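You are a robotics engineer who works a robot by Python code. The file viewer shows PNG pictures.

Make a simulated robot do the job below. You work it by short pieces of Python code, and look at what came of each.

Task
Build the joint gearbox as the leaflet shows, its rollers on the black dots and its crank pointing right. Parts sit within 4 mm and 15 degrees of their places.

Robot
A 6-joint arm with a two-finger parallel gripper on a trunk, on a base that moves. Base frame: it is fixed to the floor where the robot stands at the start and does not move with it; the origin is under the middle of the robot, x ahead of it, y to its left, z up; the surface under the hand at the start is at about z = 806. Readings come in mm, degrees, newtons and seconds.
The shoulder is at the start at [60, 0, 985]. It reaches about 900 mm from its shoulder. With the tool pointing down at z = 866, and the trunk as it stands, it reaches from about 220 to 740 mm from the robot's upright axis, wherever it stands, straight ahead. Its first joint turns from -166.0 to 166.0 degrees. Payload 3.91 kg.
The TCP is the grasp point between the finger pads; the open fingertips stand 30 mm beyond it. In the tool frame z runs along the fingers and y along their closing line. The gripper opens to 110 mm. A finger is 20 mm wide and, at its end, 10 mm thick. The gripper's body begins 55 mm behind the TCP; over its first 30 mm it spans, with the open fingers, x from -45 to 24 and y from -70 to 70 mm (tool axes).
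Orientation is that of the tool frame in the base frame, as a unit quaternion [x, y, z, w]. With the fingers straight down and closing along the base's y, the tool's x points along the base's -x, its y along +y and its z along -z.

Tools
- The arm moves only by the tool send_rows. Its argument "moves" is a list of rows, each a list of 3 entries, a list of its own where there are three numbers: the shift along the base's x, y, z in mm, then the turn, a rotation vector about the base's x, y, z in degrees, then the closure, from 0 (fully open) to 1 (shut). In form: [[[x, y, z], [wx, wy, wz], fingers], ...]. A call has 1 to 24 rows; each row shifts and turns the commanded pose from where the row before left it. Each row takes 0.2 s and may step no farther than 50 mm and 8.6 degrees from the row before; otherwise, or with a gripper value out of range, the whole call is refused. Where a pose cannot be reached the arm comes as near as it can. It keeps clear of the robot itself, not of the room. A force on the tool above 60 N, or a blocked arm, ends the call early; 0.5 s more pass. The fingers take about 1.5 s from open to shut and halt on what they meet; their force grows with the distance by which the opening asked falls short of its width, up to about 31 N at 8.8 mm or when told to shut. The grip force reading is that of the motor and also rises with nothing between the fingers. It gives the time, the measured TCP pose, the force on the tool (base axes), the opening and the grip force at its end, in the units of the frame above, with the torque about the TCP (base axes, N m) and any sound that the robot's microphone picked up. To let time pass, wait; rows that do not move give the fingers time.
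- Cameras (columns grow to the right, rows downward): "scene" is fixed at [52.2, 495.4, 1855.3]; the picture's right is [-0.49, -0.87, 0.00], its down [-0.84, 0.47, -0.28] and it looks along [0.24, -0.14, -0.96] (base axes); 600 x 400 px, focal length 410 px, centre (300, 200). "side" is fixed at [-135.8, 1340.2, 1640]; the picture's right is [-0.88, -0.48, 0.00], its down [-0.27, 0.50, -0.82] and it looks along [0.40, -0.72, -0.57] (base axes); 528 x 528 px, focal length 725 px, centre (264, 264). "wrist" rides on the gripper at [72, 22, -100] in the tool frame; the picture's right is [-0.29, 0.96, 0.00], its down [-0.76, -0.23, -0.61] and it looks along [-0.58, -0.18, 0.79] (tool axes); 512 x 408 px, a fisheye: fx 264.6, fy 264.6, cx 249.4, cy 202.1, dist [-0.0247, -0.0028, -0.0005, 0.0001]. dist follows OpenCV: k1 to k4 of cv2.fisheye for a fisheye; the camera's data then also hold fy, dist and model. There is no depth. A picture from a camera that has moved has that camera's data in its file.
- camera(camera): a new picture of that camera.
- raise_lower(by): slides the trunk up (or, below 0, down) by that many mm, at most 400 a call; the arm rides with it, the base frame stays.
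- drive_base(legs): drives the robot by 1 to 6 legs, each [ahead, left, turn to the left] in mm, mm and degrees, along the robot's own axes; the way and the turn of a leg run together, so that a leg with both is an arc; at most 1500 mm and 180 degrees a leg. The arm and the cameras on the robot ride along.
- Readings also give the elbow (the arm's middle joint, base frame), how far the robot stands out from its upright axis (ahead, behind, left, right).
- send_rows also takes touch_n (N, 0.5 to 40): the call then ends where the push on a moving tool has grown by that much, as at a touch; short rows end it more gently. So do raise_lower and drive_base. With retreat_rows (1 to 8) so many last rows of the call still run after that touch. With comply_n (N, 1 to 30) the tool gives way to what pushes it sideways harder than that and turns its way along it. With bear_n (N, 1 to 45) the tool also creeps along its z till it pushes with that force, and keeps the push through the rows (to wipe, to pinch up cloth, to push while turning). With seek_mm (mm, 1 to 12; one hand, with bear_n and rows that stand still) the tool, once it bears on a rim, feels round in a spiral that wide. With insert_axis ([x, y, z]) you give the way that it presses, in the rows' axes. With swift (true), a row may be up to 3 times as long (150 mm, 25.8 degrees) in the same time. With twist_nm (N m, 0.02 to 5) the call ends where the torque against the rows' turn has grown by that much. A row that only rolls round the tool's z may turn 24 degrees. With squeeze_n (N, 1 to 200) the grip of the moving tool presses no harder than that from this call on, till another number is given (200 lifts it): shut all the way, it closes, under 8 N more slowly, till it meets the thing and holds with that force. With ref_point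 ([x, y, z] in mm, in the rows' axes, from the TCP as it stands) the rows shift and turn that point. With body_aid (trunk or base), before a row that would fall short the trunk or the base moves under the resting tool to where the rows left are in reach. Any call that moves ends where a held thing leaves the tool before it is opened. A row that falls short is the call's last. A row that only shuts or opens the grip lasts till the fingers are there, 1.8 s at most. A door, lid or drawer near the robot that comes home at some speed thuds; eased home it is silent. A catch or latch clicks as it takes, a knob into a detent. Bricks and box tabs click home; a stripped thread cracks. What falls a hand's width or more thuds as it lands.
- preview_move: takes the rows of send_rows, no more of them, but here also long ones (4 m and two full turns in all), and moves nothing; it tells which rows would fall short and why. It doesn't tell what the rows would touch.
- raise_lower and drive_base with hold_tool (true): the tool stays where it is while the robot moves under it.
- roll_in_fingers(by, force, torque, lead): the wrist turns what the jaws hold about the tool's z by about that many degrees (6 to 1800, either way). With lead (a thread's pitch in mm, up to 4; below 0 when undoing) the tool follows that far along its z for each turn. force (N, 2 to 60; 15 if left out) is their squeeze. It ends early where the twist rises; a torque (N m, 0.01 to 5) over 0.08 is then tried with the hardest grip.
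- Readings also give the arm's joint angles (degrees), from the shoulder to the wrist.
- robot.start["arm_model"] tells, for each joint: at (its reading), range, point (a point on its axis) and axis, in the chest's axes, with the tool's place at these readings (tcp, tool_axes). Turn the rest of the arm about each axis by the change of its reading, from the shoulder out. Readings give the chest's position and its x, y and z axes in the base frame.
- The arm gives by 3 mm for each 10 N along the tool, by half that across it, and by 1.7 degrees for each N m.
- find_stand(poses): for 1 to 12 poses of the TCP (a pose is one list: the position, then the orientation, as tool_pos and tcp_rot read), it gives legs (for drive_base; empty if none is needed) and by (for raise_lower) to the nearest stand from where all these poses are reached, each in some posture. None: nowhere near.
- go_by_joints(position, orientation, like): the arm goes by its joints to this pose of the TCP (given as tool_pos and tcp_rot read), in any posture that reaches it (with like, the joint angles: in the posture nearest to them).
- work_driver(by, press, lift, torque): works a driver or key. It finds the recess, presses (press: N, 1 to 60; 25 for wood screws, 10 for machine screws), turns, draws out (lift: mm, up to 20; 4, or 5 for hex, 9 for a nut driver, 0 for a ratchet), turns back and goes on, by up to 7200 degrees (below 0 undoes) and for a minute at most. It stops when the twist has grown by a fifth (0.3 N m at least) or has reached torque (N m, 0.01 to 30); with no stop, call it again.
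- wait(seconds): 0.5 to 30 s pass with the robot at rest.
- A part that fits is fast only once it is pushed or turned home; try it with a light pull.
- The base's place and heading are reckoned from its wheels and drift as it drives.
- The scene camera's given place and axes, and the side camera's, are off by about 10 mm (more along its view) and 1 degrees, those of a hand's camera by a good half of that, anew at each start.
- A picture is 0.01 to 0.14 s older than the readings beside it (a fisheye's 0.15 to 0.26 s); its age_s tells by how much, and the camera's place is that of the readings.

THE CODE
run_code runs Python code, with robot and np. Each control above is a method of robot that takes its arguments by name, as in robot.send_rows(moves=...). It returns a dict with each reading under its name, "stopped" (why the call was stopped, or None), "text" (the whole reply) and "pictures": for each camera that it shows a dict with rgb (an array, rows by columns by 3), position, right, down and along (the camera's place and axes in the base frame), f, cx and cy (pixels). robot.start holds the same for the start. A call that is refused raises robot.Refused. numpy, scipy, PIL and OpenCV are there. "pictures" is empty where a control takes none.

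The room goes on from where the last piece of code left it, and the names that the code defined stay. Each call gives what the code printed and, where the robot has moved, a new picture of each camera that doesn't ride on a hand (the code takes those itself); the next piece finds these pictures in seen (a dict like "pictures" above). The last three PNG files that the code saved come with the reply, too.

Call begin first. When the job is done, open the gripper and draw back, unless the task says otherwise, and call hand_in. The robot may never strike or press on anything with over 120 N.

Request:
begin()

```text
The code runs in /workdir/runs/start0.
clock: 0.0
tool_pos: [418.7, 81.3, 1060.2]
tcp_rot: [0.0, 1.0, 0.0, 0.001]
contact_force: [-0.3, 0.0, 0.9]
torque: [0.02, -0.03, -0.04]
grip_width: 110.0
finger_force: 0.0
joint angles: [-12.6, 11.1, 0.0, 88.0, 0.0, 80.9, 12.6]
elbow: [98.0, 6.9, 1347.7]
trunk travel left (down, up): [-425.0, 165.0]
robot x, y, heading: [-2.2, 0.6, -0.3]
stands out: [465.0, 296.0, 296.0, 296.0]
chest position: [-0.3, 0.4, 983.7]
chest axes: [[1.0, 0.0, -0.0004], [0.0, 1.0, -0.0006], [0.0004, 0.0006, 1.0]]
at 0 s; pictures: scene, side
```

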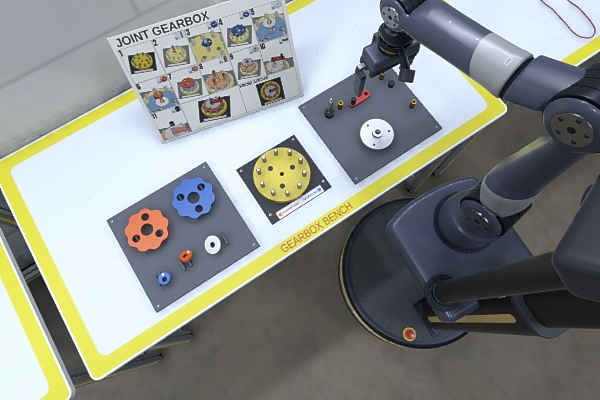

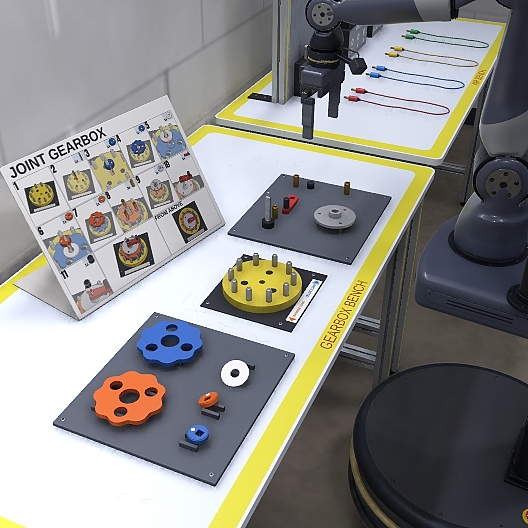

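```python
import json, time
from PIL import Image
s=robot.start
for k,v in s.items():
    if k not in('pictures','text'): print(k, v)
for k,p in s['pictures'].items():
    print(k,{a:(b if a!='rgb' else b.shape) for a,b in p.items()})
r=robot.camera(camera='wrist')
print(r['text'])
p=r['pictures']['wrist']
print({a:(b if a!='rgb' else b.shape) for a,b in p.items()})
Image.fromarray(p['rgb']).resize((1024,816),Image.LANCZOS).save('w.png')
Image.fromarray(s['pictures']['scene']['rgb']).resize((1800,1200),Image.LANCZOS).save('sc.png')
Image.fromarray(s['pictures']['side']['rgb']).resize((1584,1584),Image.LANCZOS).save('si.png')
```

```text
stopped None
clock 0.0
tool_pos [418.7, 81.3, 1060.2]
tcp_rot [0.0, 1.0, 0.0, 0.001]
contact_force [-0.3, 0.0, 0.9]
torque [0.02, -0.03, -0.04]
grip_width 110.0
finger_force 0.0
joint angles [-12.6, 11.1, 0.0, 88.0, 0.0, 80.9, 12.6]
elbow [98.0, 6.9, 1347.7]
trunk travel left (down, up) [-425.0, 165.0]
robot x, y, heading [-2.2, 0.6, -0.3]
stands out [465.0, 296.0, 296.0, 296.0]
chest position [-0.3, 0.4, 983.7]
chest axes [[1.0, 0.0, -0.0004], [0.0, 1.0, -0.0006], [0.0004, 0.0006, 1.0]]
arm_model {'at': [-12.57, 11.12, 0.0, 88.02, 0.0, 80.86, 12.57], 'range': [[-164.0, 164.0], [-84.0, 118.0], [0.0, 0.0], [2.0, 152.0], [-164.0, 164.0], [-115.0, 115.0], [-172.0, 172.0]], 'point': [[59.7, -0.5, -165.4], [59.7, -0.6, 0.2], [80.2, 3.9, 107.3], [99.3, 8.1, 363.2], [198.3, 30.1, 316.5], [418.5, 79.2, 280.3], [418.5, 79.3, 210.3]], 'axis': [[0.0004, 0.0006, -1.0], [-0.2176, 0.976, 0.0005], [0.0, 0.0, 0.0], [-0.2176, 0.976, 0.0005], [0.9637, 0.2149, -0.1583], [-0.2176, 0.976, 0.0005], [0.0004, 0.0006, -1.0]], 'slides': [False, False, False, False, False, False, False], 'tcp': [418.5, 79.4, 75.3], 'tool_axes': [[-1.0, 0.0, -0.0004], [0.0, 1.0, 0.0006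], [0.0004, 0.0006, -1.0]]}
scene {'position': array([  52.2,  495.4, 1855.3]), 'right': array([-0.4926, -0.8703,  0.    ]), 'down': array([-0.8361,  0.4732, -0.2776]), 'along': array([ 0.2416, -0.1368, -0.9607]), 'f': 409.5, 'cx': 300.0, 'cy': 200.0, 'age_s': 0.11, 'rgb': (400, 600, 3)}
wrist {'position': array([ 348.9,  102.3, 1157.9]), 'right': array([ 2.902e-01,  9.570e-01, -1.000e-04]), 'down': array([ 0.7595, -0.2303,  0.6083]), 'along': array([ 0.5822, -0.1765, -0.7937]), 'f': 264.6, 'cx': 249.4, 'cy': 202.1, 'fy': 264.6, 'dist': array([-0.0247, -0.0028, -0.0005,  0.0001]), 'model': 'fisheye', 'age_s': 0.22, 'rgb': (408, 512, 3)}
side {'position': array([-135.8, 1340.2, 1640. ]), 'right': array([-0.8766, -0.4813,  0.    ]), 'down': array([-0.2736,  0.4982, -0.8228]), 'along': array([ 0.396 , -0.7212, -0.5684]), 'f': 725.3, 'cx': 264.0, 'cy': 264.0, 'age_s': 0.123, 'rgb': (528, 528, 3)}
taken
{'position': array([ 348.9,  102.3, 1157.9]), 'right': array([ 2.902e-01,  9.570e-01, -1.000e-04]), 'down': array([ 0.7595, -0.2303,  0.6083]), 'along': array([ 0.5822, -0.1765, -0.7937]), 'f': 264.6, 'cx': 249.4, 'cy': 202.1, 'fy': 264.6, 'dist': array([-0.0247, -0.0028, -0.0005,  0.0001]), 'model': 'fisheye', 'age_s': 0.22, 'rgb': (408, 512, 3)}
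at 0 s; pictures: w.png, sc.png, si.png
```

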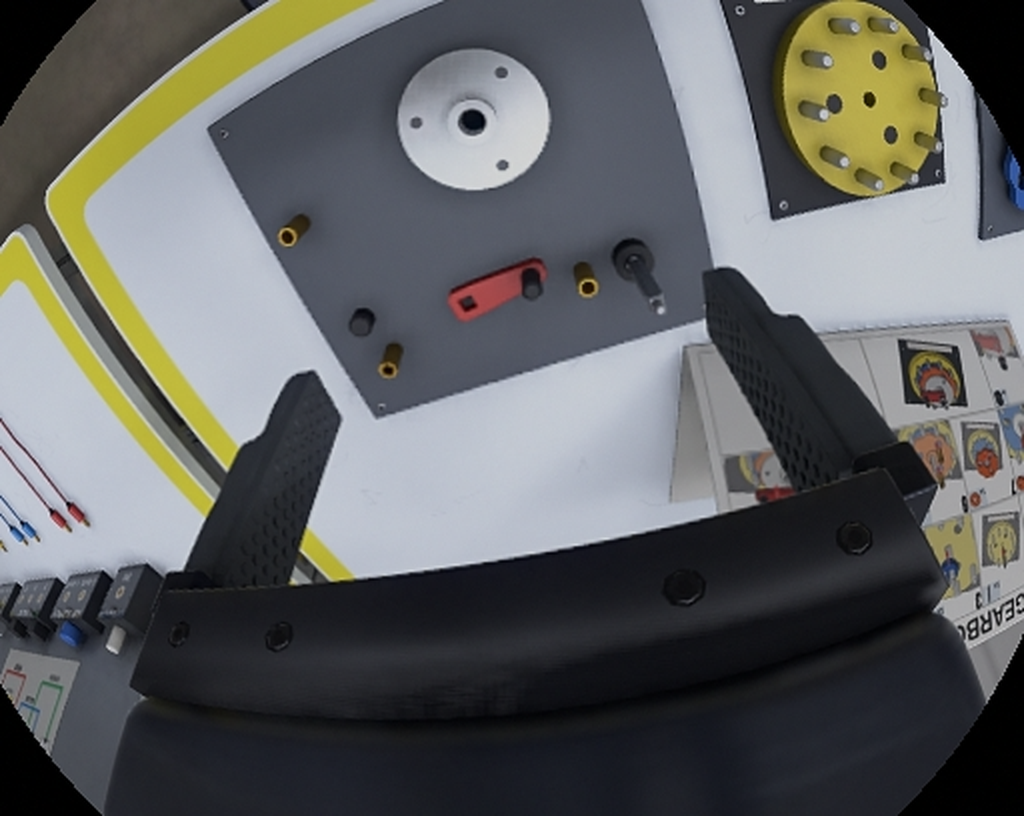

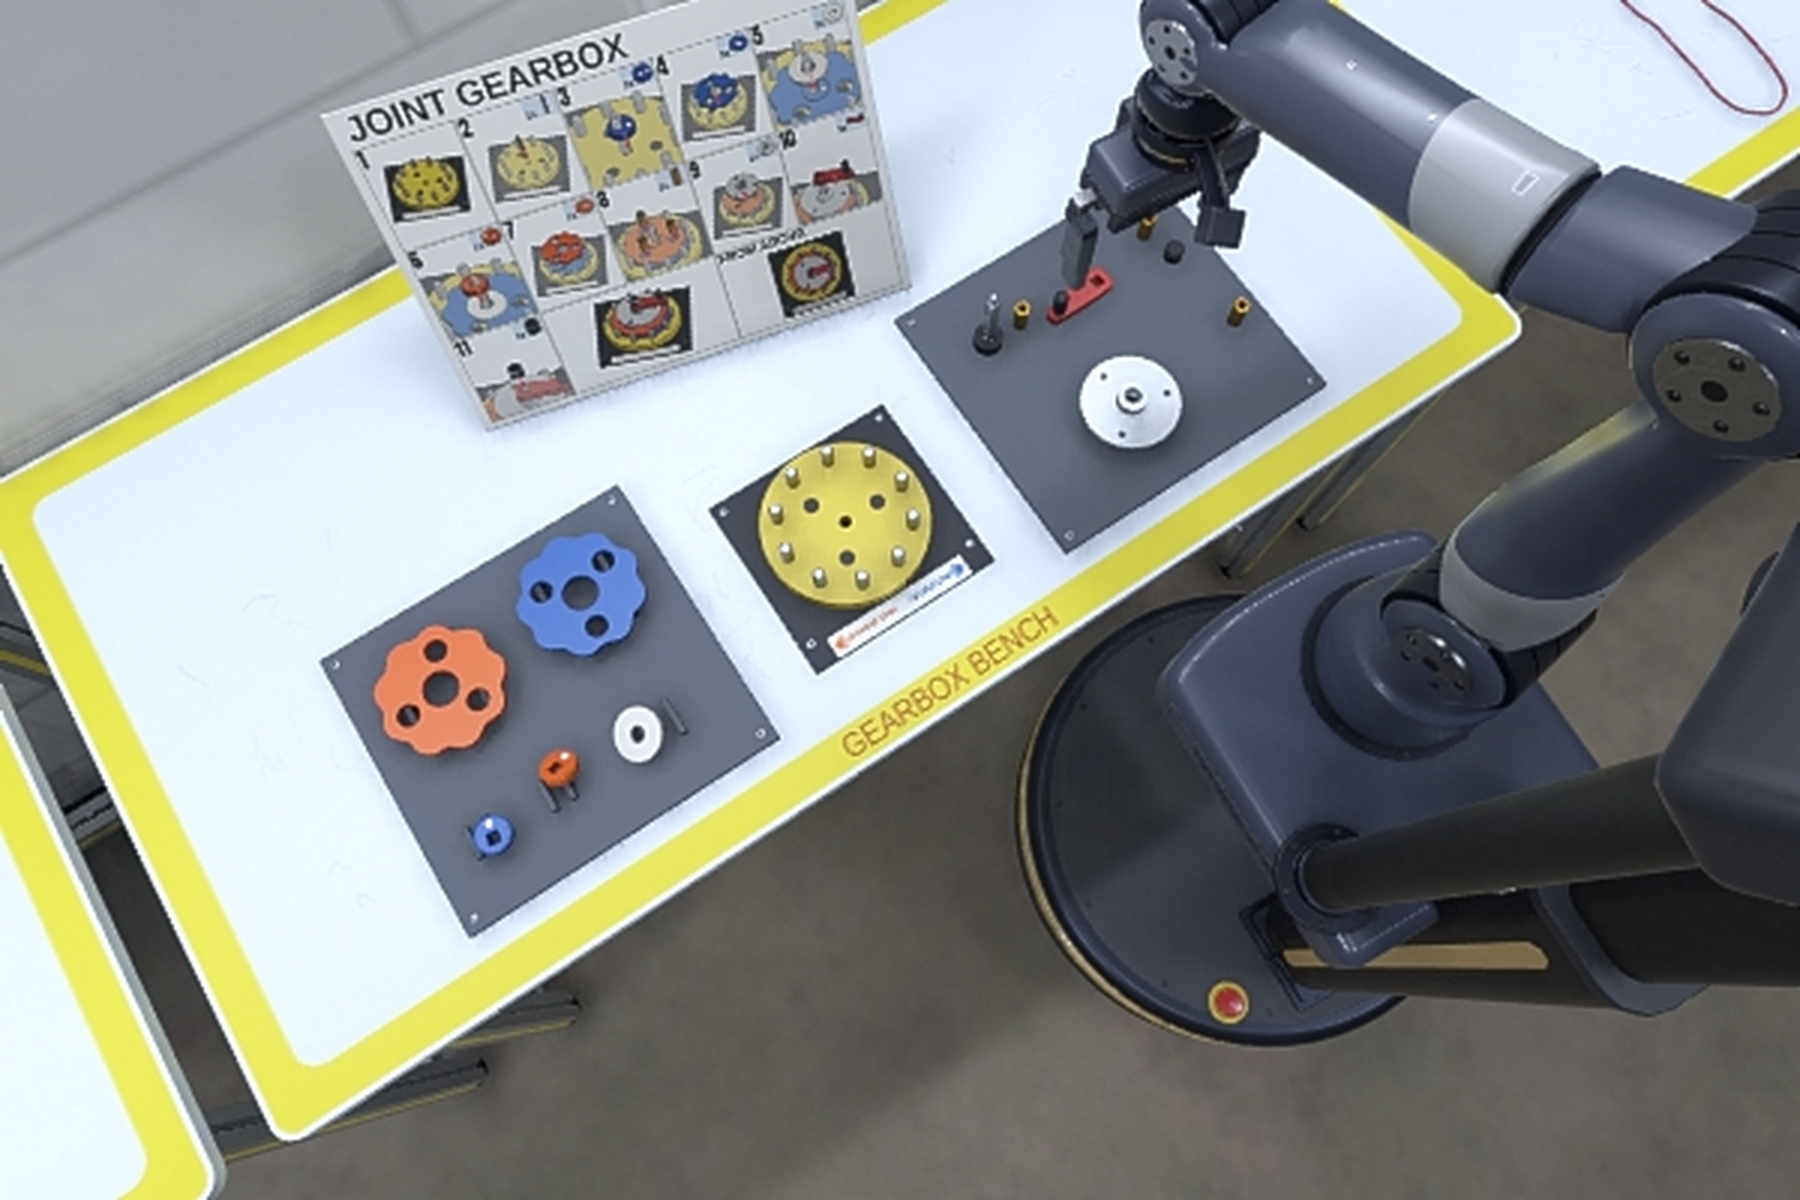

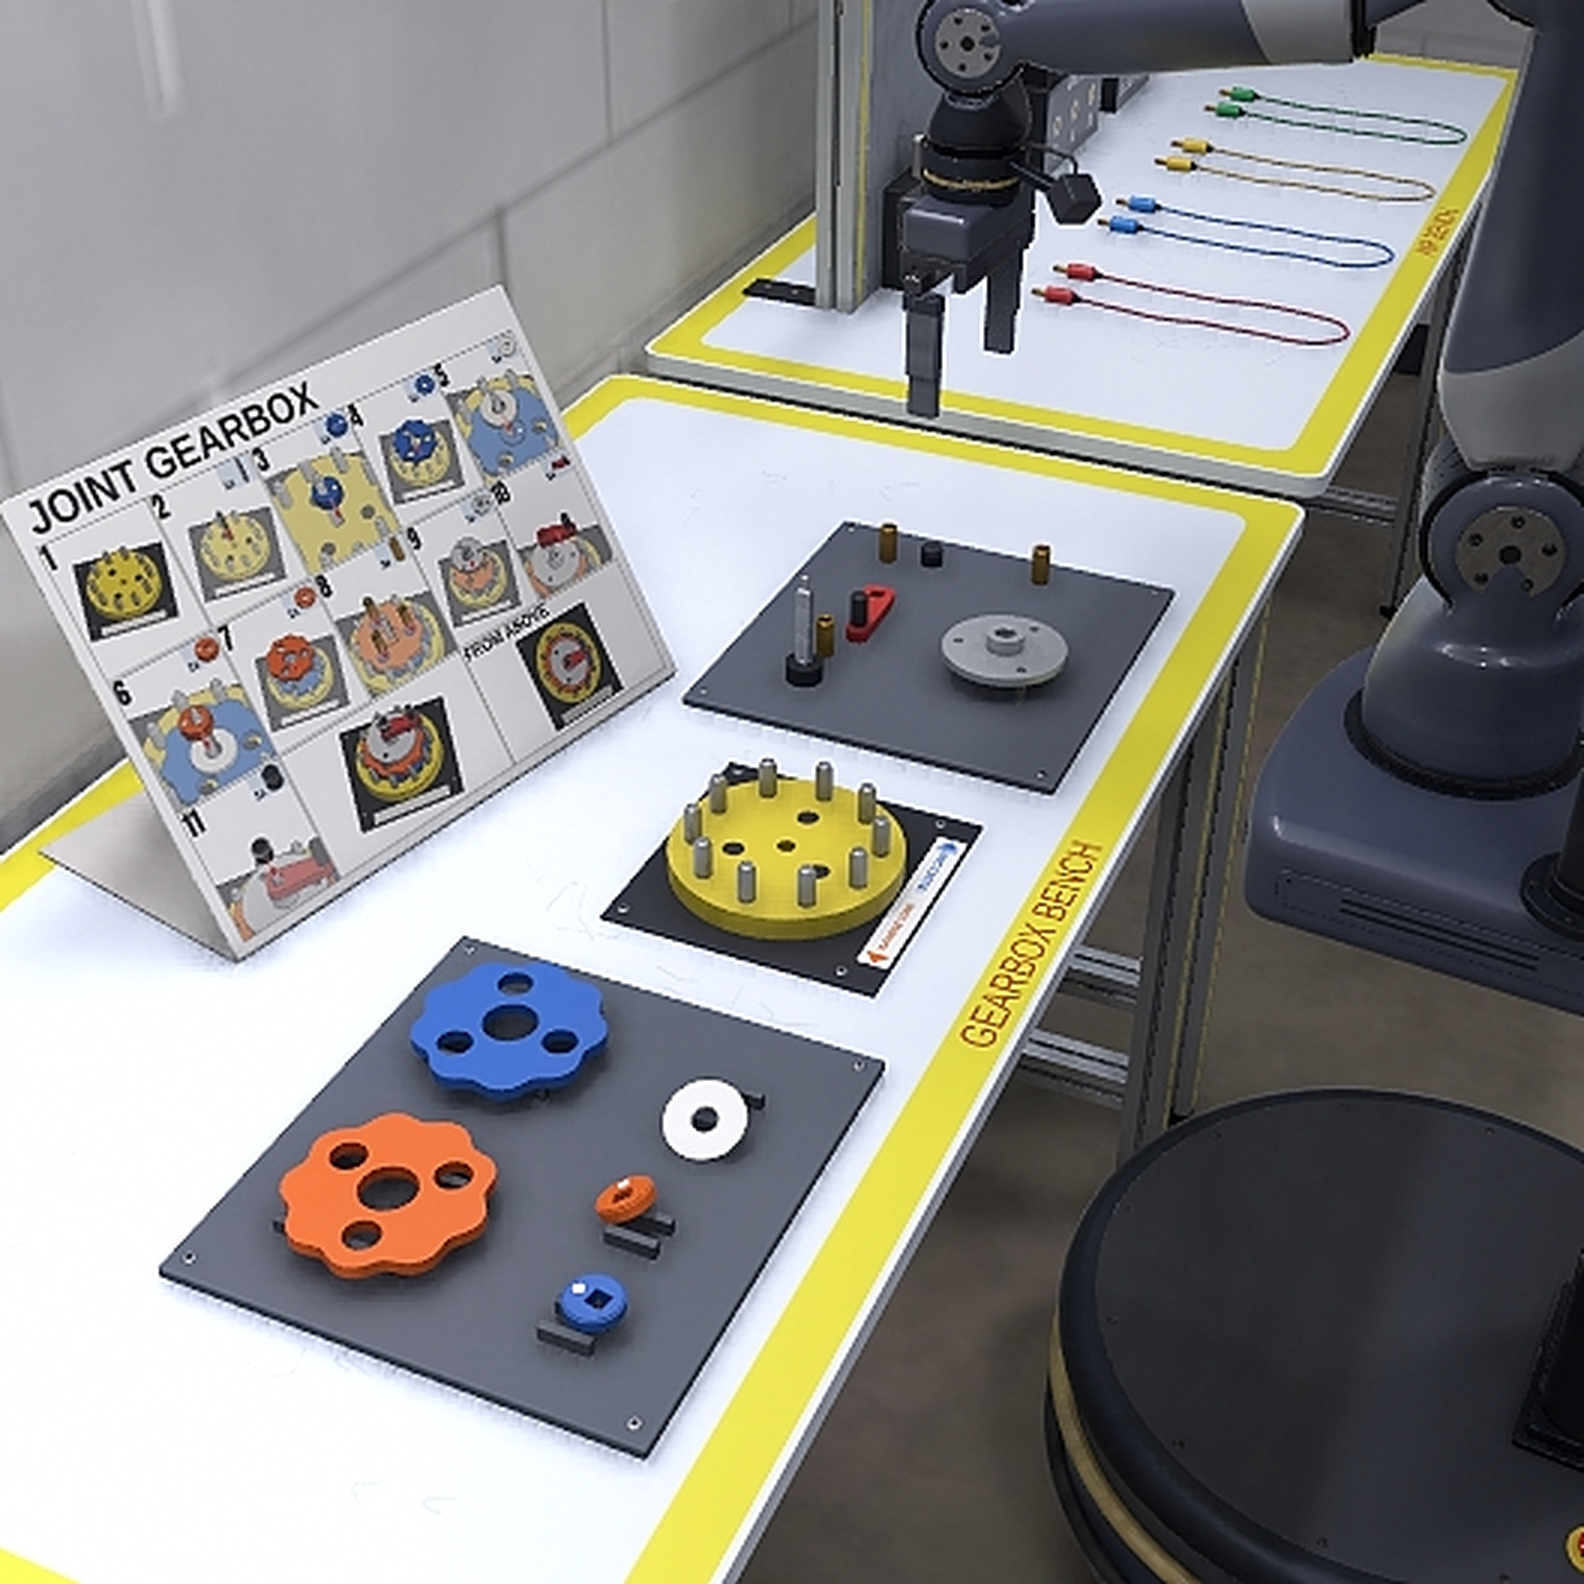

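```python
import cv2, pickle
from scipy.spatial.transform import Rotation as Rot
from PIL import ImageDraw
np.set_printoptions(precision=2, suppress=True, linewidth=160)
def camR(p): return np.array([p['right'],p['down'],p['along']],float)
def proj(p,X):
    X=np.asarray(X,float); c=(X-p['position'])@camR(p).T
    if p.get('model')=='fisheye':
        r=np.hypot(c[...,0],c[...,1]); th=np.arctan2(r,c[...,2]); k=p['dist']
        td=th*(1+k[0]*th**2+k[1]*th**4+k[2]*th**6+k[3]*th**8)
        s=td/np.maximum(r,1e-9)
        return np.stack([p['f']*c[...,0]*s+p['cx'],p['f']*c[...,1]*s+p['cy']],-1)
    return np.stack([p['f']*c[...,0]/c[...,2]+p['cx'],p['f']*c[...,1]/c[...,2]+p['cy']],-1)
def ray(p,uv):
    uv=np.asarray(uv,float); x=(uv[...,0]-p['cx'])/p['f']; y=(uv[...,1]-p['cy'])/p['f']
    if p.get('model')=='fisheye':
        td=np.hypot(x,y); th=td.copy() if hasattr(td,'copy') else td; k=p['dist']
        for i in range(20):
            th=td/(1+k[0]*th**2+k[1]*th**4+k[2]*th**6+k[3]*th**8)
        s=np.sin(th)/np.maximum(td,1e-9)
        c=np.stack([x*s,y*s,np.cos(th)],-1)
    else:
        c=np.stack([x,y,np.ones_like(x)],-1); c=c/np.linalg.norm(c,axis=-1,keepdims=True)
    return c@camR(p)
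def onz(p,uv,z):
    d=ray(p,uv); t=(z-p['position'][2])/d[...,2]
    return p['position']+d*np.asarray(t)[...,None]
def tri(pairs):
    A=np.zeros((3,3));b=np.zeros(3)
    for p,uv in pairs:
        d=ray(p,uv); M=np.eye(3)-np.outer(d,d); A+=M; b+=M@p['position']
    X=np.linalg.solve(A,b)
    return X,[float(np.linalg.norm(proj(p,X)-uv)) for p,uv in pairs]
sc=robot.start['pictures']['scene']; si=robot.start['pictures']['side']; w0=p
pts={'housing':((845,521),(787,846)),'blue':((580,592),(510,1022)),'orange':((440,688),(388,1187)),'washer':((638,734),(705,1119)),
'ocam':((558,767),(625,1196)),'bcam':((492,835),(596,1298)),'flange':((1132,396),(1004,634)),'shafttop':((993,297),(805,578)),
'leafTL':((322,115),(0,500)),'leafBL':((488,430),(237,960)),'leafBR':((912,287),(678,672)),'r1':((1021,308),(825,620)),'r3':((1242,305),(1042,550)),'cap':((1174,248),(932,548))}
for k,(a,b) in pts.items():
    print(k,*tri([(sc,np.array(a)/3),(si,np.array(b)/3)]))
```

```text
housing [404.48 355.46 820.45] [1.430534115618639, 1.9878443305626547]
blue [457.01 589.18 827.79] [0.9807894816715946, 1.4662826387303116]
orange [436.86 729.17 829.84] [0.6878560644507323, 1.09015727173632]
washer [320.9  600.73 823.97] [1.1303795323670447, 1.7577248302630826]
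ocam [327.98 671.33 824.91] [0.8923226158845962, 1.4281025984512257]
bcam [301.34 741.2  830.29] [0.48116671357458124, 0.7947084117643143]
flange [377.7   74.64 839.34] [2.2751764264036454, 2.8562170103333493]
shafttop [502.05 150.15 888.79] [1.856674788209898, 2.288862703686334]
leafTL [ 799.31  575.76 1067.5 ] [1.3588803339281934, 1.5809159714030527]
leafBL [652.48 598.84 802.73] [1.3738070024468372, 1.9990487646293298]
leafBR [590.62 181.39 801.29] [1.8659941753485307, 2.4013300252095733]
r1 [504.14 114.45 835.77] [1.8856819594851357, 2.3657000621540414]
r3 [408.11 -67.07 832.92] [2.4146588818556918, 2.904513083647481]
cap [495.77 -52.72 818.49] [2.237996530448671, 2.701604568925289]
at 0 s; pictures: none, as the robot has not moved
```

```python
for uv in [(293,1138),(1520,325),(800,815),(0,560)]:
    print(uv,onz(sc,np.array(uv)/3,806))
for uv in [(1303,510),(690,1584),(1000,1040)]:
    print(uv,onz(si,np.array(uv)/3,806))
print('legs',[onz(sc,np.array(uv)/3,0) for uv in [(1228,572),(1303,525),(575,1015),(483,1075)]])
print('legs',[onz(si,np.array(uv)/3,0) for uv in [(1180,1118),(1385,610)]])
def ortho(p,c,z,half,res=4,fn=None,grid=10):
    # top view: up = +x, left = +y
    if np.isscalar(half): half=(half,half)
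    nx=int(2*half[0]*res); ny=int(2*half[1]*res)
    xs=c[0]+half[0]-(np.arange(nx)+.5)/res; ys=c[1]+half[1]-(np.arange(ny)+.5)/res
    X=np.stack(list(np.meshgrid(xs,ys,indexing='ij'))+[np.full((nx,ny),float(z))],-1)
    uv=proj(p,X).astype(np.float32)
    im=cv2.remap(p['rgb'],uv[...,0],uv[...,1],cv2.INTER_CUBIC)
    if grid:
        I=Image.fromarray(im); d=ImageDraw.Draw(I)
        for x in np.arange(np.ceil((c[0]-half[0])/grid)*grid,c[0]+half[0],grid):
            r=(c[0]+half[0]-x)*res; d.line([(0,r),(8,r)],fill=(255,0,255)); d.text((10,r-5),'%d'%x,fill=(255,0,255))
        for y in np.arange(np.ceil((c[1]-half[1])/grid)*grid,c[1]+half[1],grid):
            r=(c[1]+half[1]-y)*res; d.line([(r,0),(r,8)],fill=(255,0,255)); d.text((r-8,10),'%d'%y,fill=(255,0,255))
        im=np.array(I)
    if fn: Image.fromarray(im).save(fn)
    return im
ortho(sc,(450,350),812,(350,600),1.4,'o.png',50);
print(robot.find_stand(poses=[[[437,729,850],[0,1,0,0]],[[408,-67,850],[0,1,0,0]],[[301,741,850],[0,1,0,0]],[[500,-70,850],[0,1,0,0]]]))
```

```text
(293, 1138) [167.42 980.6  806.  ]
(1520, 325) [ 262.58 -300.95  806.  ]
(800, 815) [192.94 512.93 806.  ]
(0, 560) [ 746.51 1030.57  806.  ]
(1303, 510) [ 271.65 -283.14  806.  ]
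(690, 1584) [188.53 843.1  806.  ]
(1000, 1040) [218.14 445.43 806.  ]
legs [array([ 303.24, -243.22,    0.  ]), array([ 309.83, -391.57,    0.  ]), array([209.63, 941.05,   0.  ]), array([ 200.77, 1088.76,    0.  ])]
legs [array([ 335.32, -396.32,    0.  ]), array([  455.05, -1594.73,     0.  ])]
Traceback (most recent call last):
  File "code3", line 26, in <module>
    print(robot.find_stand(poses=[[[437,729,850],[0,1,0,0]],[[408,-67,850],[0,1,0,0]],[[301,741,850],[0,1,0,0]],[[500,-70,850],[0,1,0,0]]]))
          ~~~~~~~~~~~~~~~~^^^^^^^^^^^^^^^^^^^^^^^^^^^^^^^^^^^^^^^^^^^^^^^^^^^^^^^^^^^^^^^^^^^^^^^^^^^^^^^^^^^^^^^^^^^^^^^^^^^^^^^^^^^^^^^^^
Refused: a pose must be a list of 7 entries
at 0 s; pictures: o.png
```

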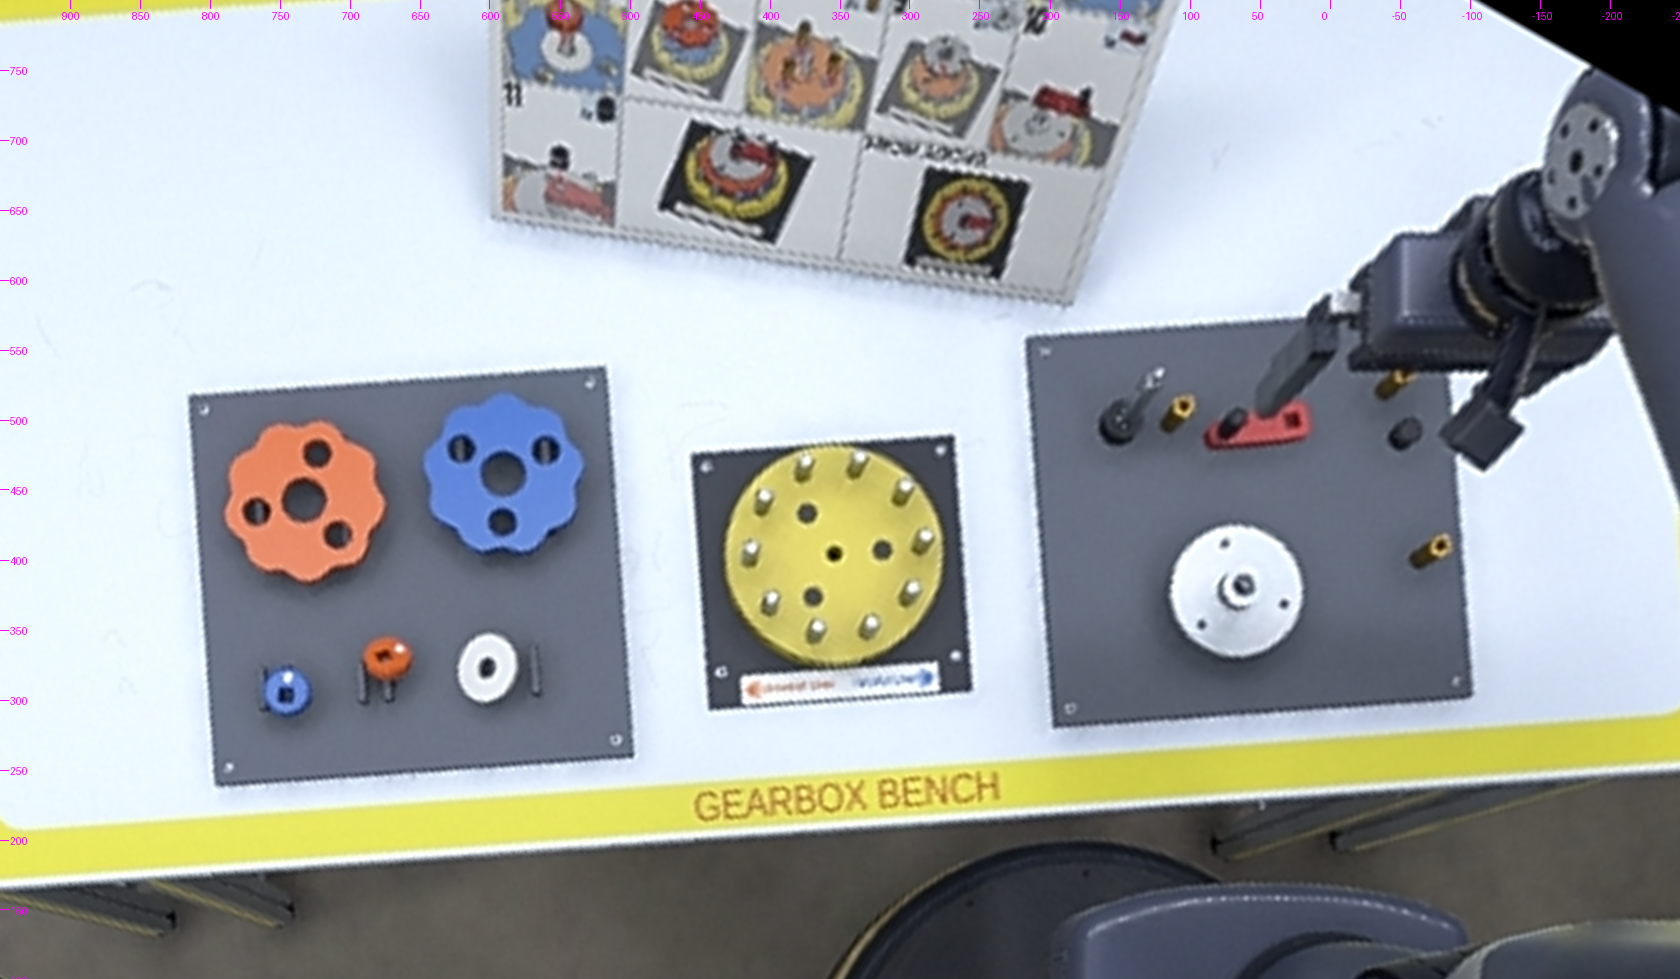

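```python
print('chest corner',tri([(sc,np.array((1165,690))/3),(si,np.array((1262,800))/3)]))
r=robot.drive_base(legs=[[-10,0,4.5],[0,335,0]])
print(r['text'])
```

```text
chest corner (array([138.1 , 201.02, 850.94]), [4.200001949133661, 5.554751559595069])
clock: 2.5
tool_pos: [373.1, 445.9, 1059.5]
tcp_rot: [-0.038, 0.999, -0.002, -0.001]
contact_force: [0.2, 0.0, 0.0]
torque: [-0.05, 0.01, 0.01]
grip_width: 110.0
finger_force: 0.1
joint angles: [-12.4, 11.1, 0.0, 88.0, 0.0, 80.9, 12.4]
elbow: [60.2, 349.9, 1350.5]
trunk travel left (down, up): [-425.0, 165.0]
robot x, y, heading: [-36.1, 335.3, 4.5]
stands out: [465.0, 296.0, 296.0, 296.0]
chest position: [-38.3, 335.4, 985.2]
chest axes: [[0.997, 0.0774, -0.0004], [-0.0774, 0.997, -0.0022], [0.0002, 0.0022, 1.0]]
at 2 s; pictures: scene, side
```

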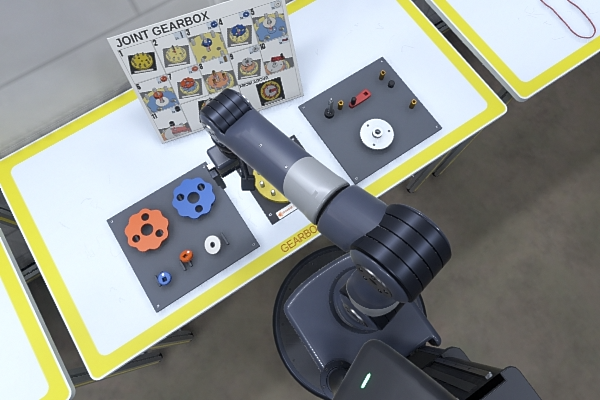

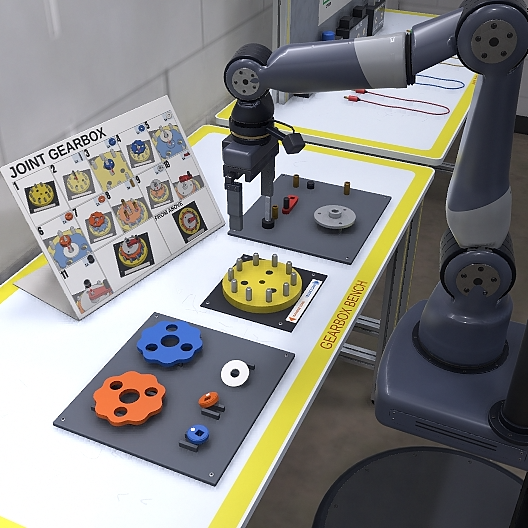

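```python
R0=Rot.from_quat([0,1,0,0])
ST={'r':r,'grip':0.0}
def state(rr=None):
    if rr is not None: ST['r']=rr
    return np.array(ST['r']['tool_pos'],float),Rot.from_quat(ST['r']['tcp_rot'])
def Rd(yaw=0,tilt=0,roll=0):
    # tool down, yawed about base z; tilt>0 swings the fingers towards the tool's -x (forward)
    return Rot.from_euler('z',yaw,degrees=True)*Rot.from_euler('y',-tilt,degrees=True)*Rot.from_euler('x',roll,degrees=True)*R0
def brief(rr):
    P,R=state(rr); e=(R*R0.inv()).as_euler('ZYX',degrees=True)
    print('t%.1f'%rr['clock'],'pos',P,'yaw/pitch/roll',e,'F',rr['contact_force'],'T',rr['torque'],'w',rr['grip_width'],'gf',rr['finger_force'],'stop:',rr['stopped'], {k:v for k,v in rr.items() if 'sound' in k or 'heard' in k} or '')
def send(rows,**kw):
    rr=robot.send_rows(moves=[[[float(a) for a in m[0]],[float(a) for a in m[1]],float(m[2])] for m in rows],**kw)
    state(rr); return rr
def mkrows(dP,dR,step=35,astep=7,g=None):
    if g is None: g=ST['grip']
    rv=np.degrees(dR.as_rotvec())
    n=int(max(1,np.ceil(np.linalg.norm(dP)/step),np.ceil(np.linalg.norm(rv)/astep)))
    return [[dP/n,rv/n,g] for i in range(n)]
def goto(P=None,R=None,step=35,astep=7,quiet=False,**kw):
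    P0,Rc=state()
    P=P0 if P is None else np.array(P,float); R=Rc if R is None else R
    rows=mkrows(P-P0,R*Rc.inv(),step,astep)
    while rows:
        rr=send(rows[:24],**kw); rows=rows[24:]
        if rr['stopped']: break
    if not quiet or rr['stopped']: brief(rr)
    return rr
PICS={}
def snap(name,cam='wrist',save=True,scale=2):
    rr=robot.camera(camera=cam); p=dict(rr['pictures'][cam]); P,R=state(); p['P']=P; p['R']=R; p['w']=ST['r']['grip_width']; PICS[name]=p
    if save:
        h,w=p['rgb'].shape[:2]; Image.fromarray(p['rgb']).resize((w*scale,h*scale),Image.LANCZOS).save(name+'.png')
    return p
CAMOFF=np.array([70.,21.,-97.7])
LBL=np.array([652.5,598.8,803]);LBR=np.array([590.6,181.4,802]);LTL=np.array([799.3,575.8,1067.5])
Lu=(LBR-LBL)/np.linalg.norm(LBR-LBL); Lv=LTL-LBL; Lv-=Lu*(Lv@Lu); Lv/=np.linalg.norm(Lv); Ln=np.cross(Lu,Lv)
print(Lu,Lv,Ln)
def leafpose(u,v,D,tilt=38,yaw=0):
    R=Rd(yaw,tilt); C=LBL+Lu*u+Lv*v+Ln*D
    return C-R.apply(CAMOFF),R
P,R=leafpose(210,160,300); print(P)
rr=goto(P,R); print(rr['text'])
snap('l0');
```

```text
[-0.15 -0.99 -0.  ] [ 0.48 -0.07  0.87] [-0.86  0.13  0.49]
[ 555.69  396.27 1055.04]
t4.2 pos [ 555.8  397.  1055.8] yaw/pitch/roll [  0.09 -37.92   0.09] F [0.1, 0.2, -0.1] T [-0.04, 0.01, 0.01] w 110.0 gf 0.0 stop: None 
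clock: 4.2
tool_pos: [555.8, 397.0, 1055.8]
tcp_rot: [-0.001, 0.946, 0.001, 0.325]
contact_force: [0.1, 0.2, -0.1]
torque: [-0.04, 0.01, 0.01]
grip_width: 110.0
finger_force: 0.0
joint angles: [-3.7, 20.0, 0.0, 85.6, -8.1, 37.1, 12.9]
elbow: [115.9, 353.0, 1337.3]
joints allow a turn about the tool's z of: [160.0, -180.0]
trunk travel left (down, up): [-425.0, 165.0]
robot x, y, heading: [-36.1, 335.3, 4.5]
stands out: [628.0, 296.0, 296.0, 296.0]
chest position: [-37.5, 334.2, 985.5]
chest axes: [[0.997, 0.0775, -0.0006], [-0.0775, 0.997, -0.0005], [0.0005, 0.0006, 1.0]]
at 4 s; pictures: scene, side, l0.png
```

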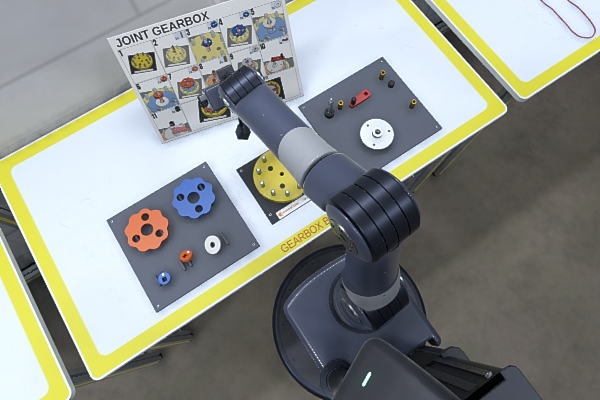

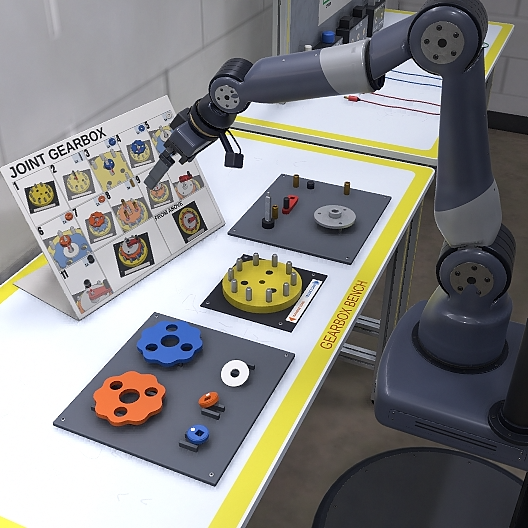

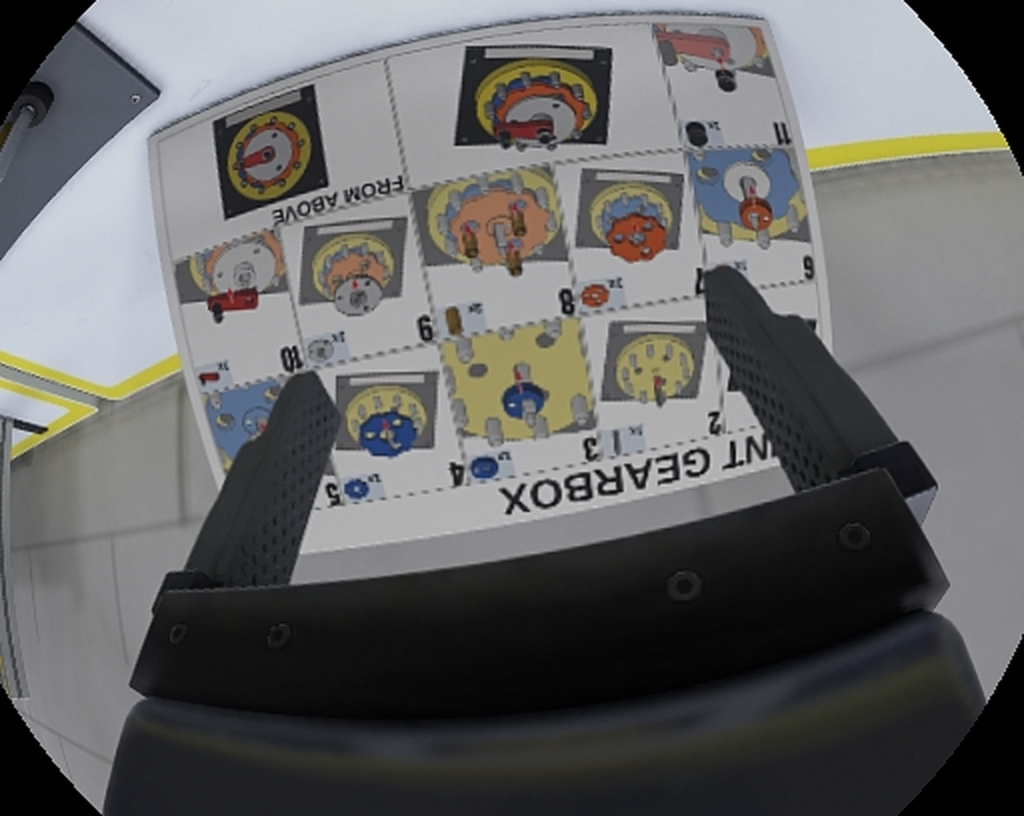

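```python
def leafrect(p,u0,u1,v0,v1,res=5,fn=None):
    us=u0+(np.arange(int((u1-u0)*res))+.5)/res; vs=v1-(np.arange(int((v1-v0)*res))+.5)/res
    X=LBL+us[None,:,None]*Lu+vs[:,None,None]*Lv
    uv=proj(p,X).astype(np.float32); im=cv2.remap(p['rgb'],uv[...,0],uv[...,1],cv2.INTER_LANCZOS4)
    im=np.clip(im.astype(float)*1.35,0,255).astype(np.uint8)
    if fn: Image.fromarray(im).save(fn)
    return im
print(proj(PICS['l0'],LBL)*2,proj(PICS['l0'],LBR)*2)
for i,(u,v) in enumerate([(90,235),(210,235),(340,235)]):
    P,R=leafpose(u,v,200,tilt=42,yaw=0)
    tips=[P+R.apply([x,y,30]) for x in(-10,10) for y in (-65,65)]
    print('clear',min((t-LBL)@Ln for t in tips))
    goto(P,R); p=snap('l1%d'%i,save=False); leafrect(p,u-110,u+110,v-130,v+60,6,'l1%d.png'%i)
```

```text
[752.11  11.79] [142.56 136.87]
clear 43.84939503534605
t6.6 pos [ 698.5  494.5 1081.8] yaw/pitch/roll [ -0.09 -42.2   -0.09] F [0.6, -0.3, 0.1] T [0.02, 0.01, 0.0] w 110.0 gf 0.0 stop: None 
clear 43.849395035346056
t8.1 pos [ 680.3  378.6 1077.8] yaw/pitch/roll [ -0.09 -42.09  -0.09] F [-0.2, 0.3, -0.1] T [0.0, -0.03, 0.0] w 110.0 gf 0.0 stop: None 
clear 43.849395035346085
t9.9 pos [ 661.3  249.4 1076.3] yaw/pitch/roll [  0.38 -42.09  -0.02] F [0.3, -0.1, 0.5] T [0.02, 0.02, -0.03] w 110.0 gf 0.0 stop: None
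at 10 s; pictures: scene, side, l10.png, l11.png, l12.png
```

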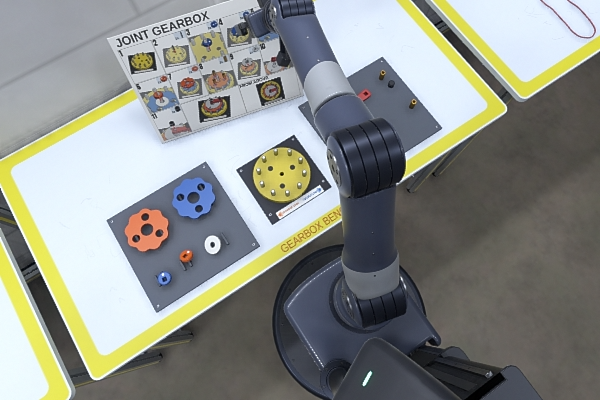

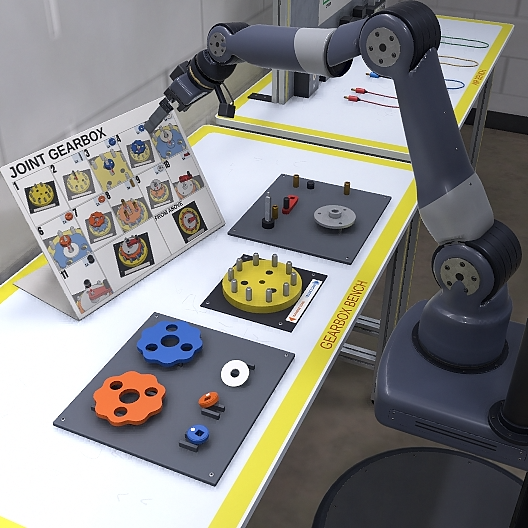

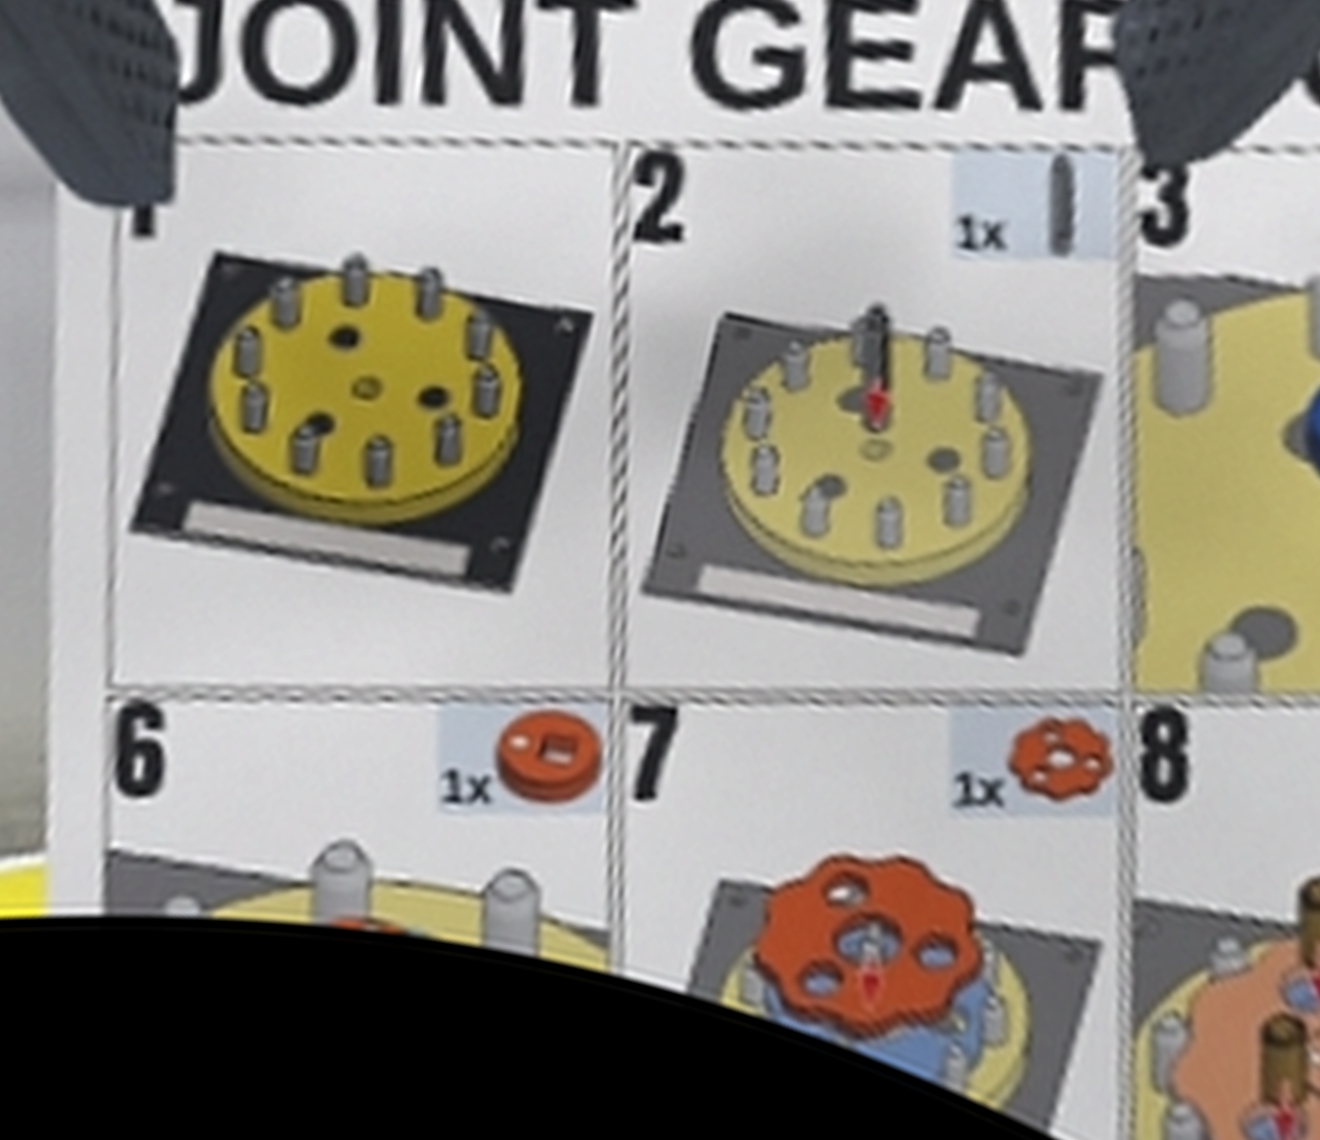

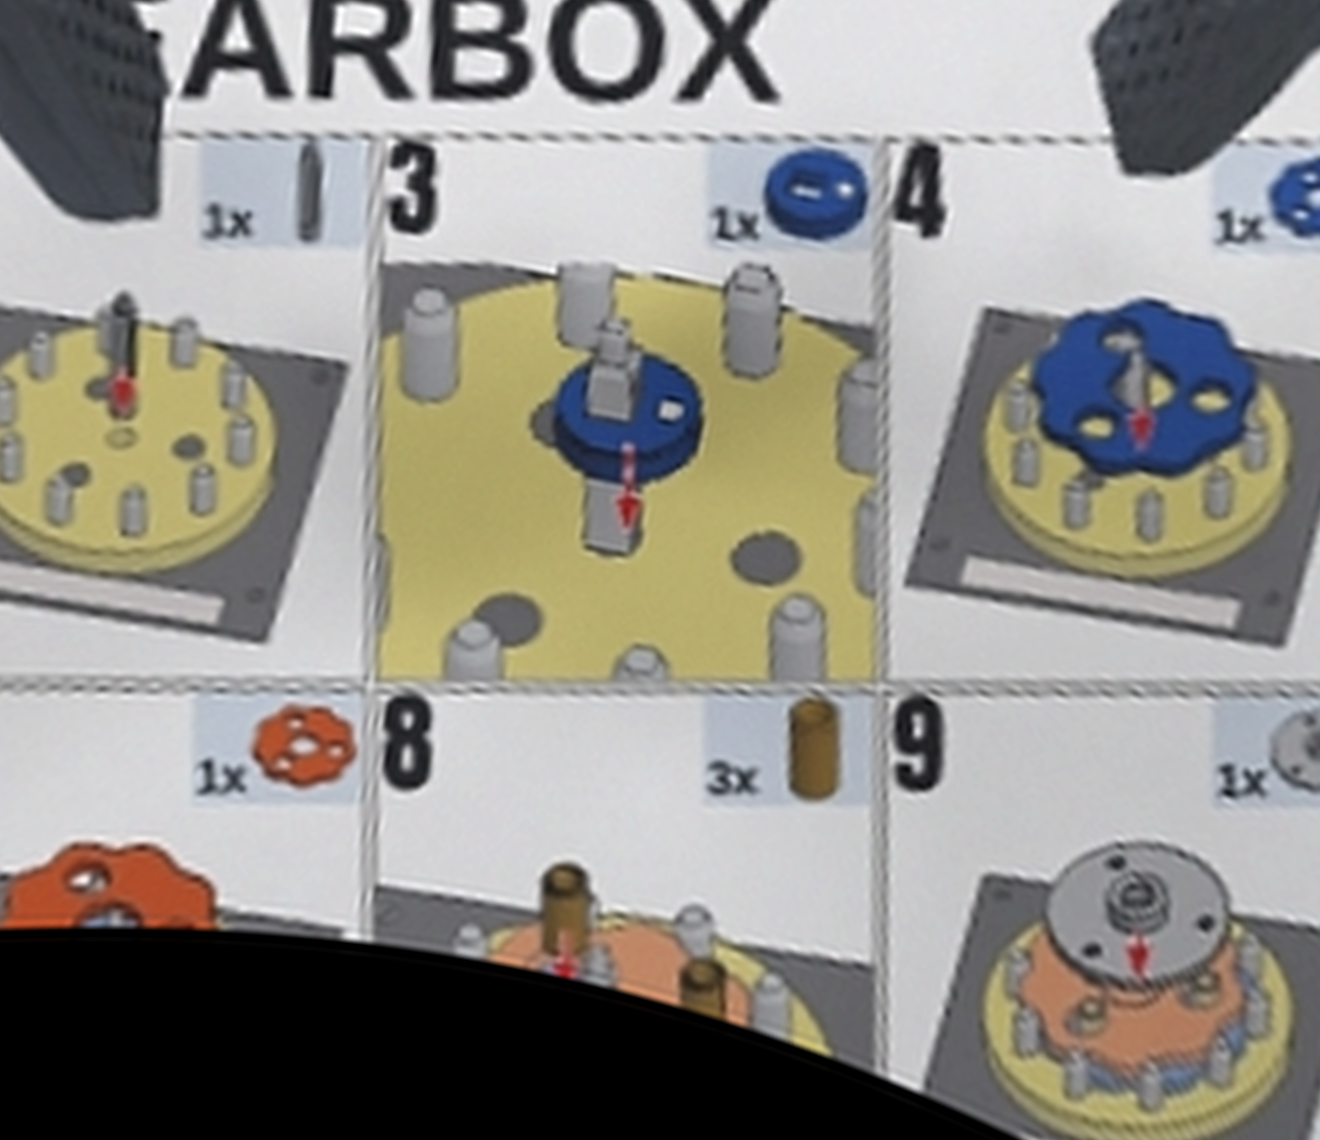

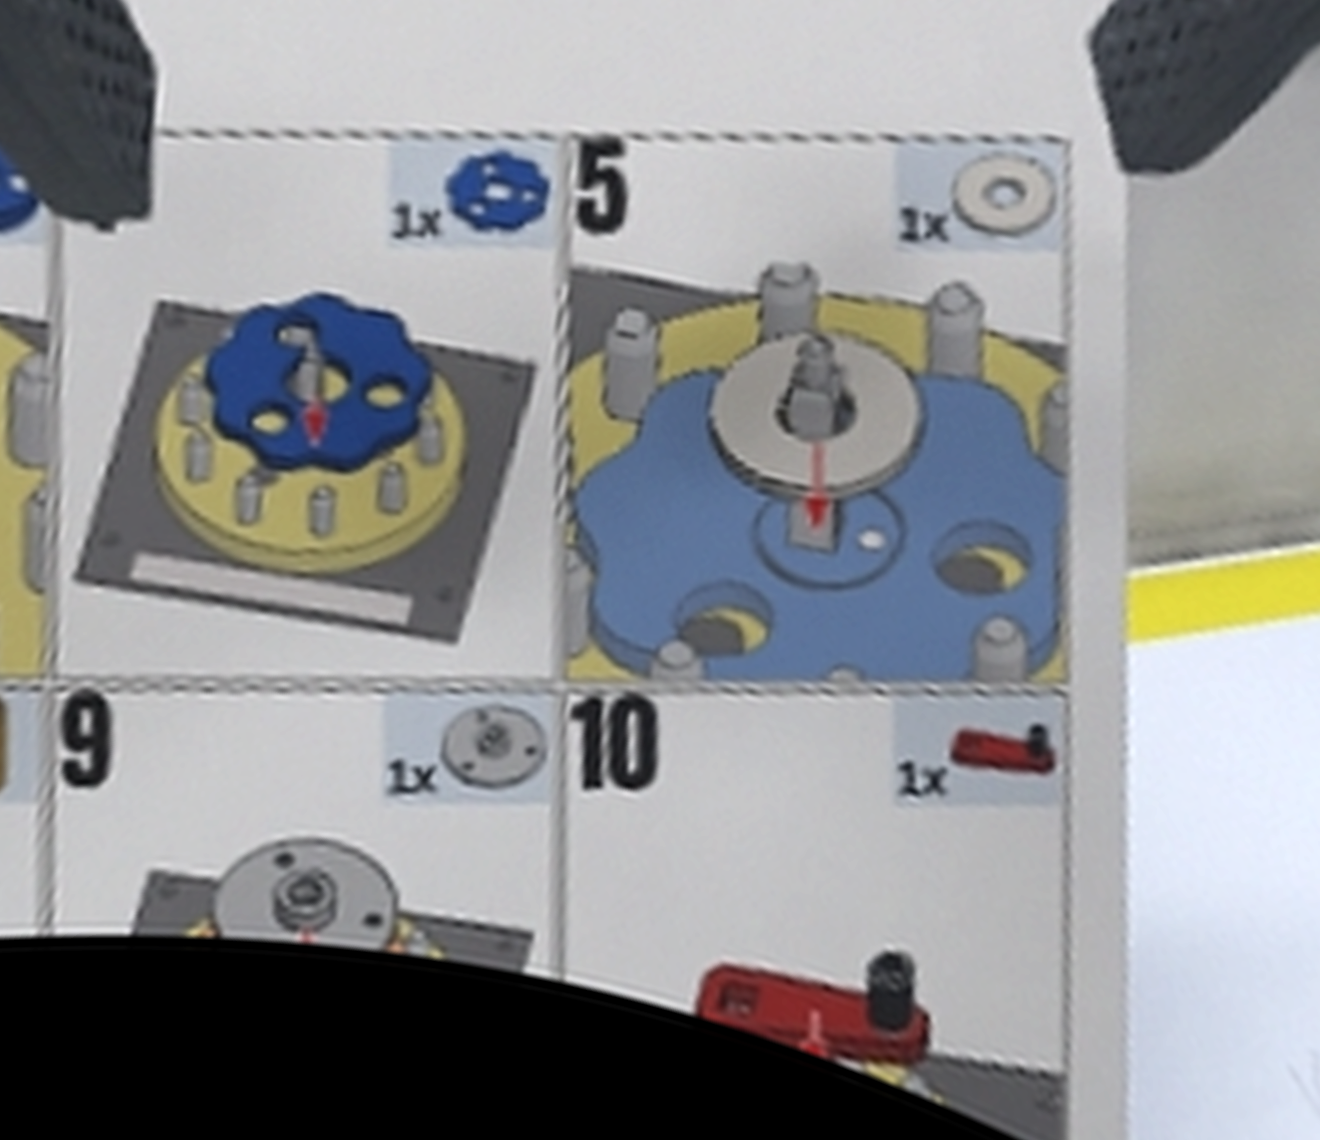

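```python
for i,(u,v) in enumerate([(340,140),(210,140),(90,140)]):
    P,R=leafpose(u,v,195,tilt=42,yaw=0)
    goto(P,R); p=snap('l2%d'%i,save=False); leafrect(p,u-110,u+110,v-100,v+60,6,'l2%d.png'%i)
```

```text
t11.0 pos [618.3 254.8 995.8] yaw/pitch/roll [ -0.29 -41.84   0.11] F [0.3, -0.4, 0.5] T [0.03, -0.02, -0.01] w 110.0 gf 0.0 stop: None 
t12.3 pos [638.2 385.5 994.8] yaw/pitch/roll [ -0.14 -41.69   0.05] F [0.2, -0.5, 0.3] T [0.0, 0.0, -0.02] w 110.0 gf 0.1 stop: None 
t14.2 pos [657.3 502.8 994.1] yaw/pitch/roll [  0.23 -42.31   0.03] F [0.1, -0.6, -0.3] T [0.04, 0.03, -0.04] w 110.0 gf 0.1 stop: None
at 14 s; pictures: scene, side, l20.png, l21.png, l22.png
```

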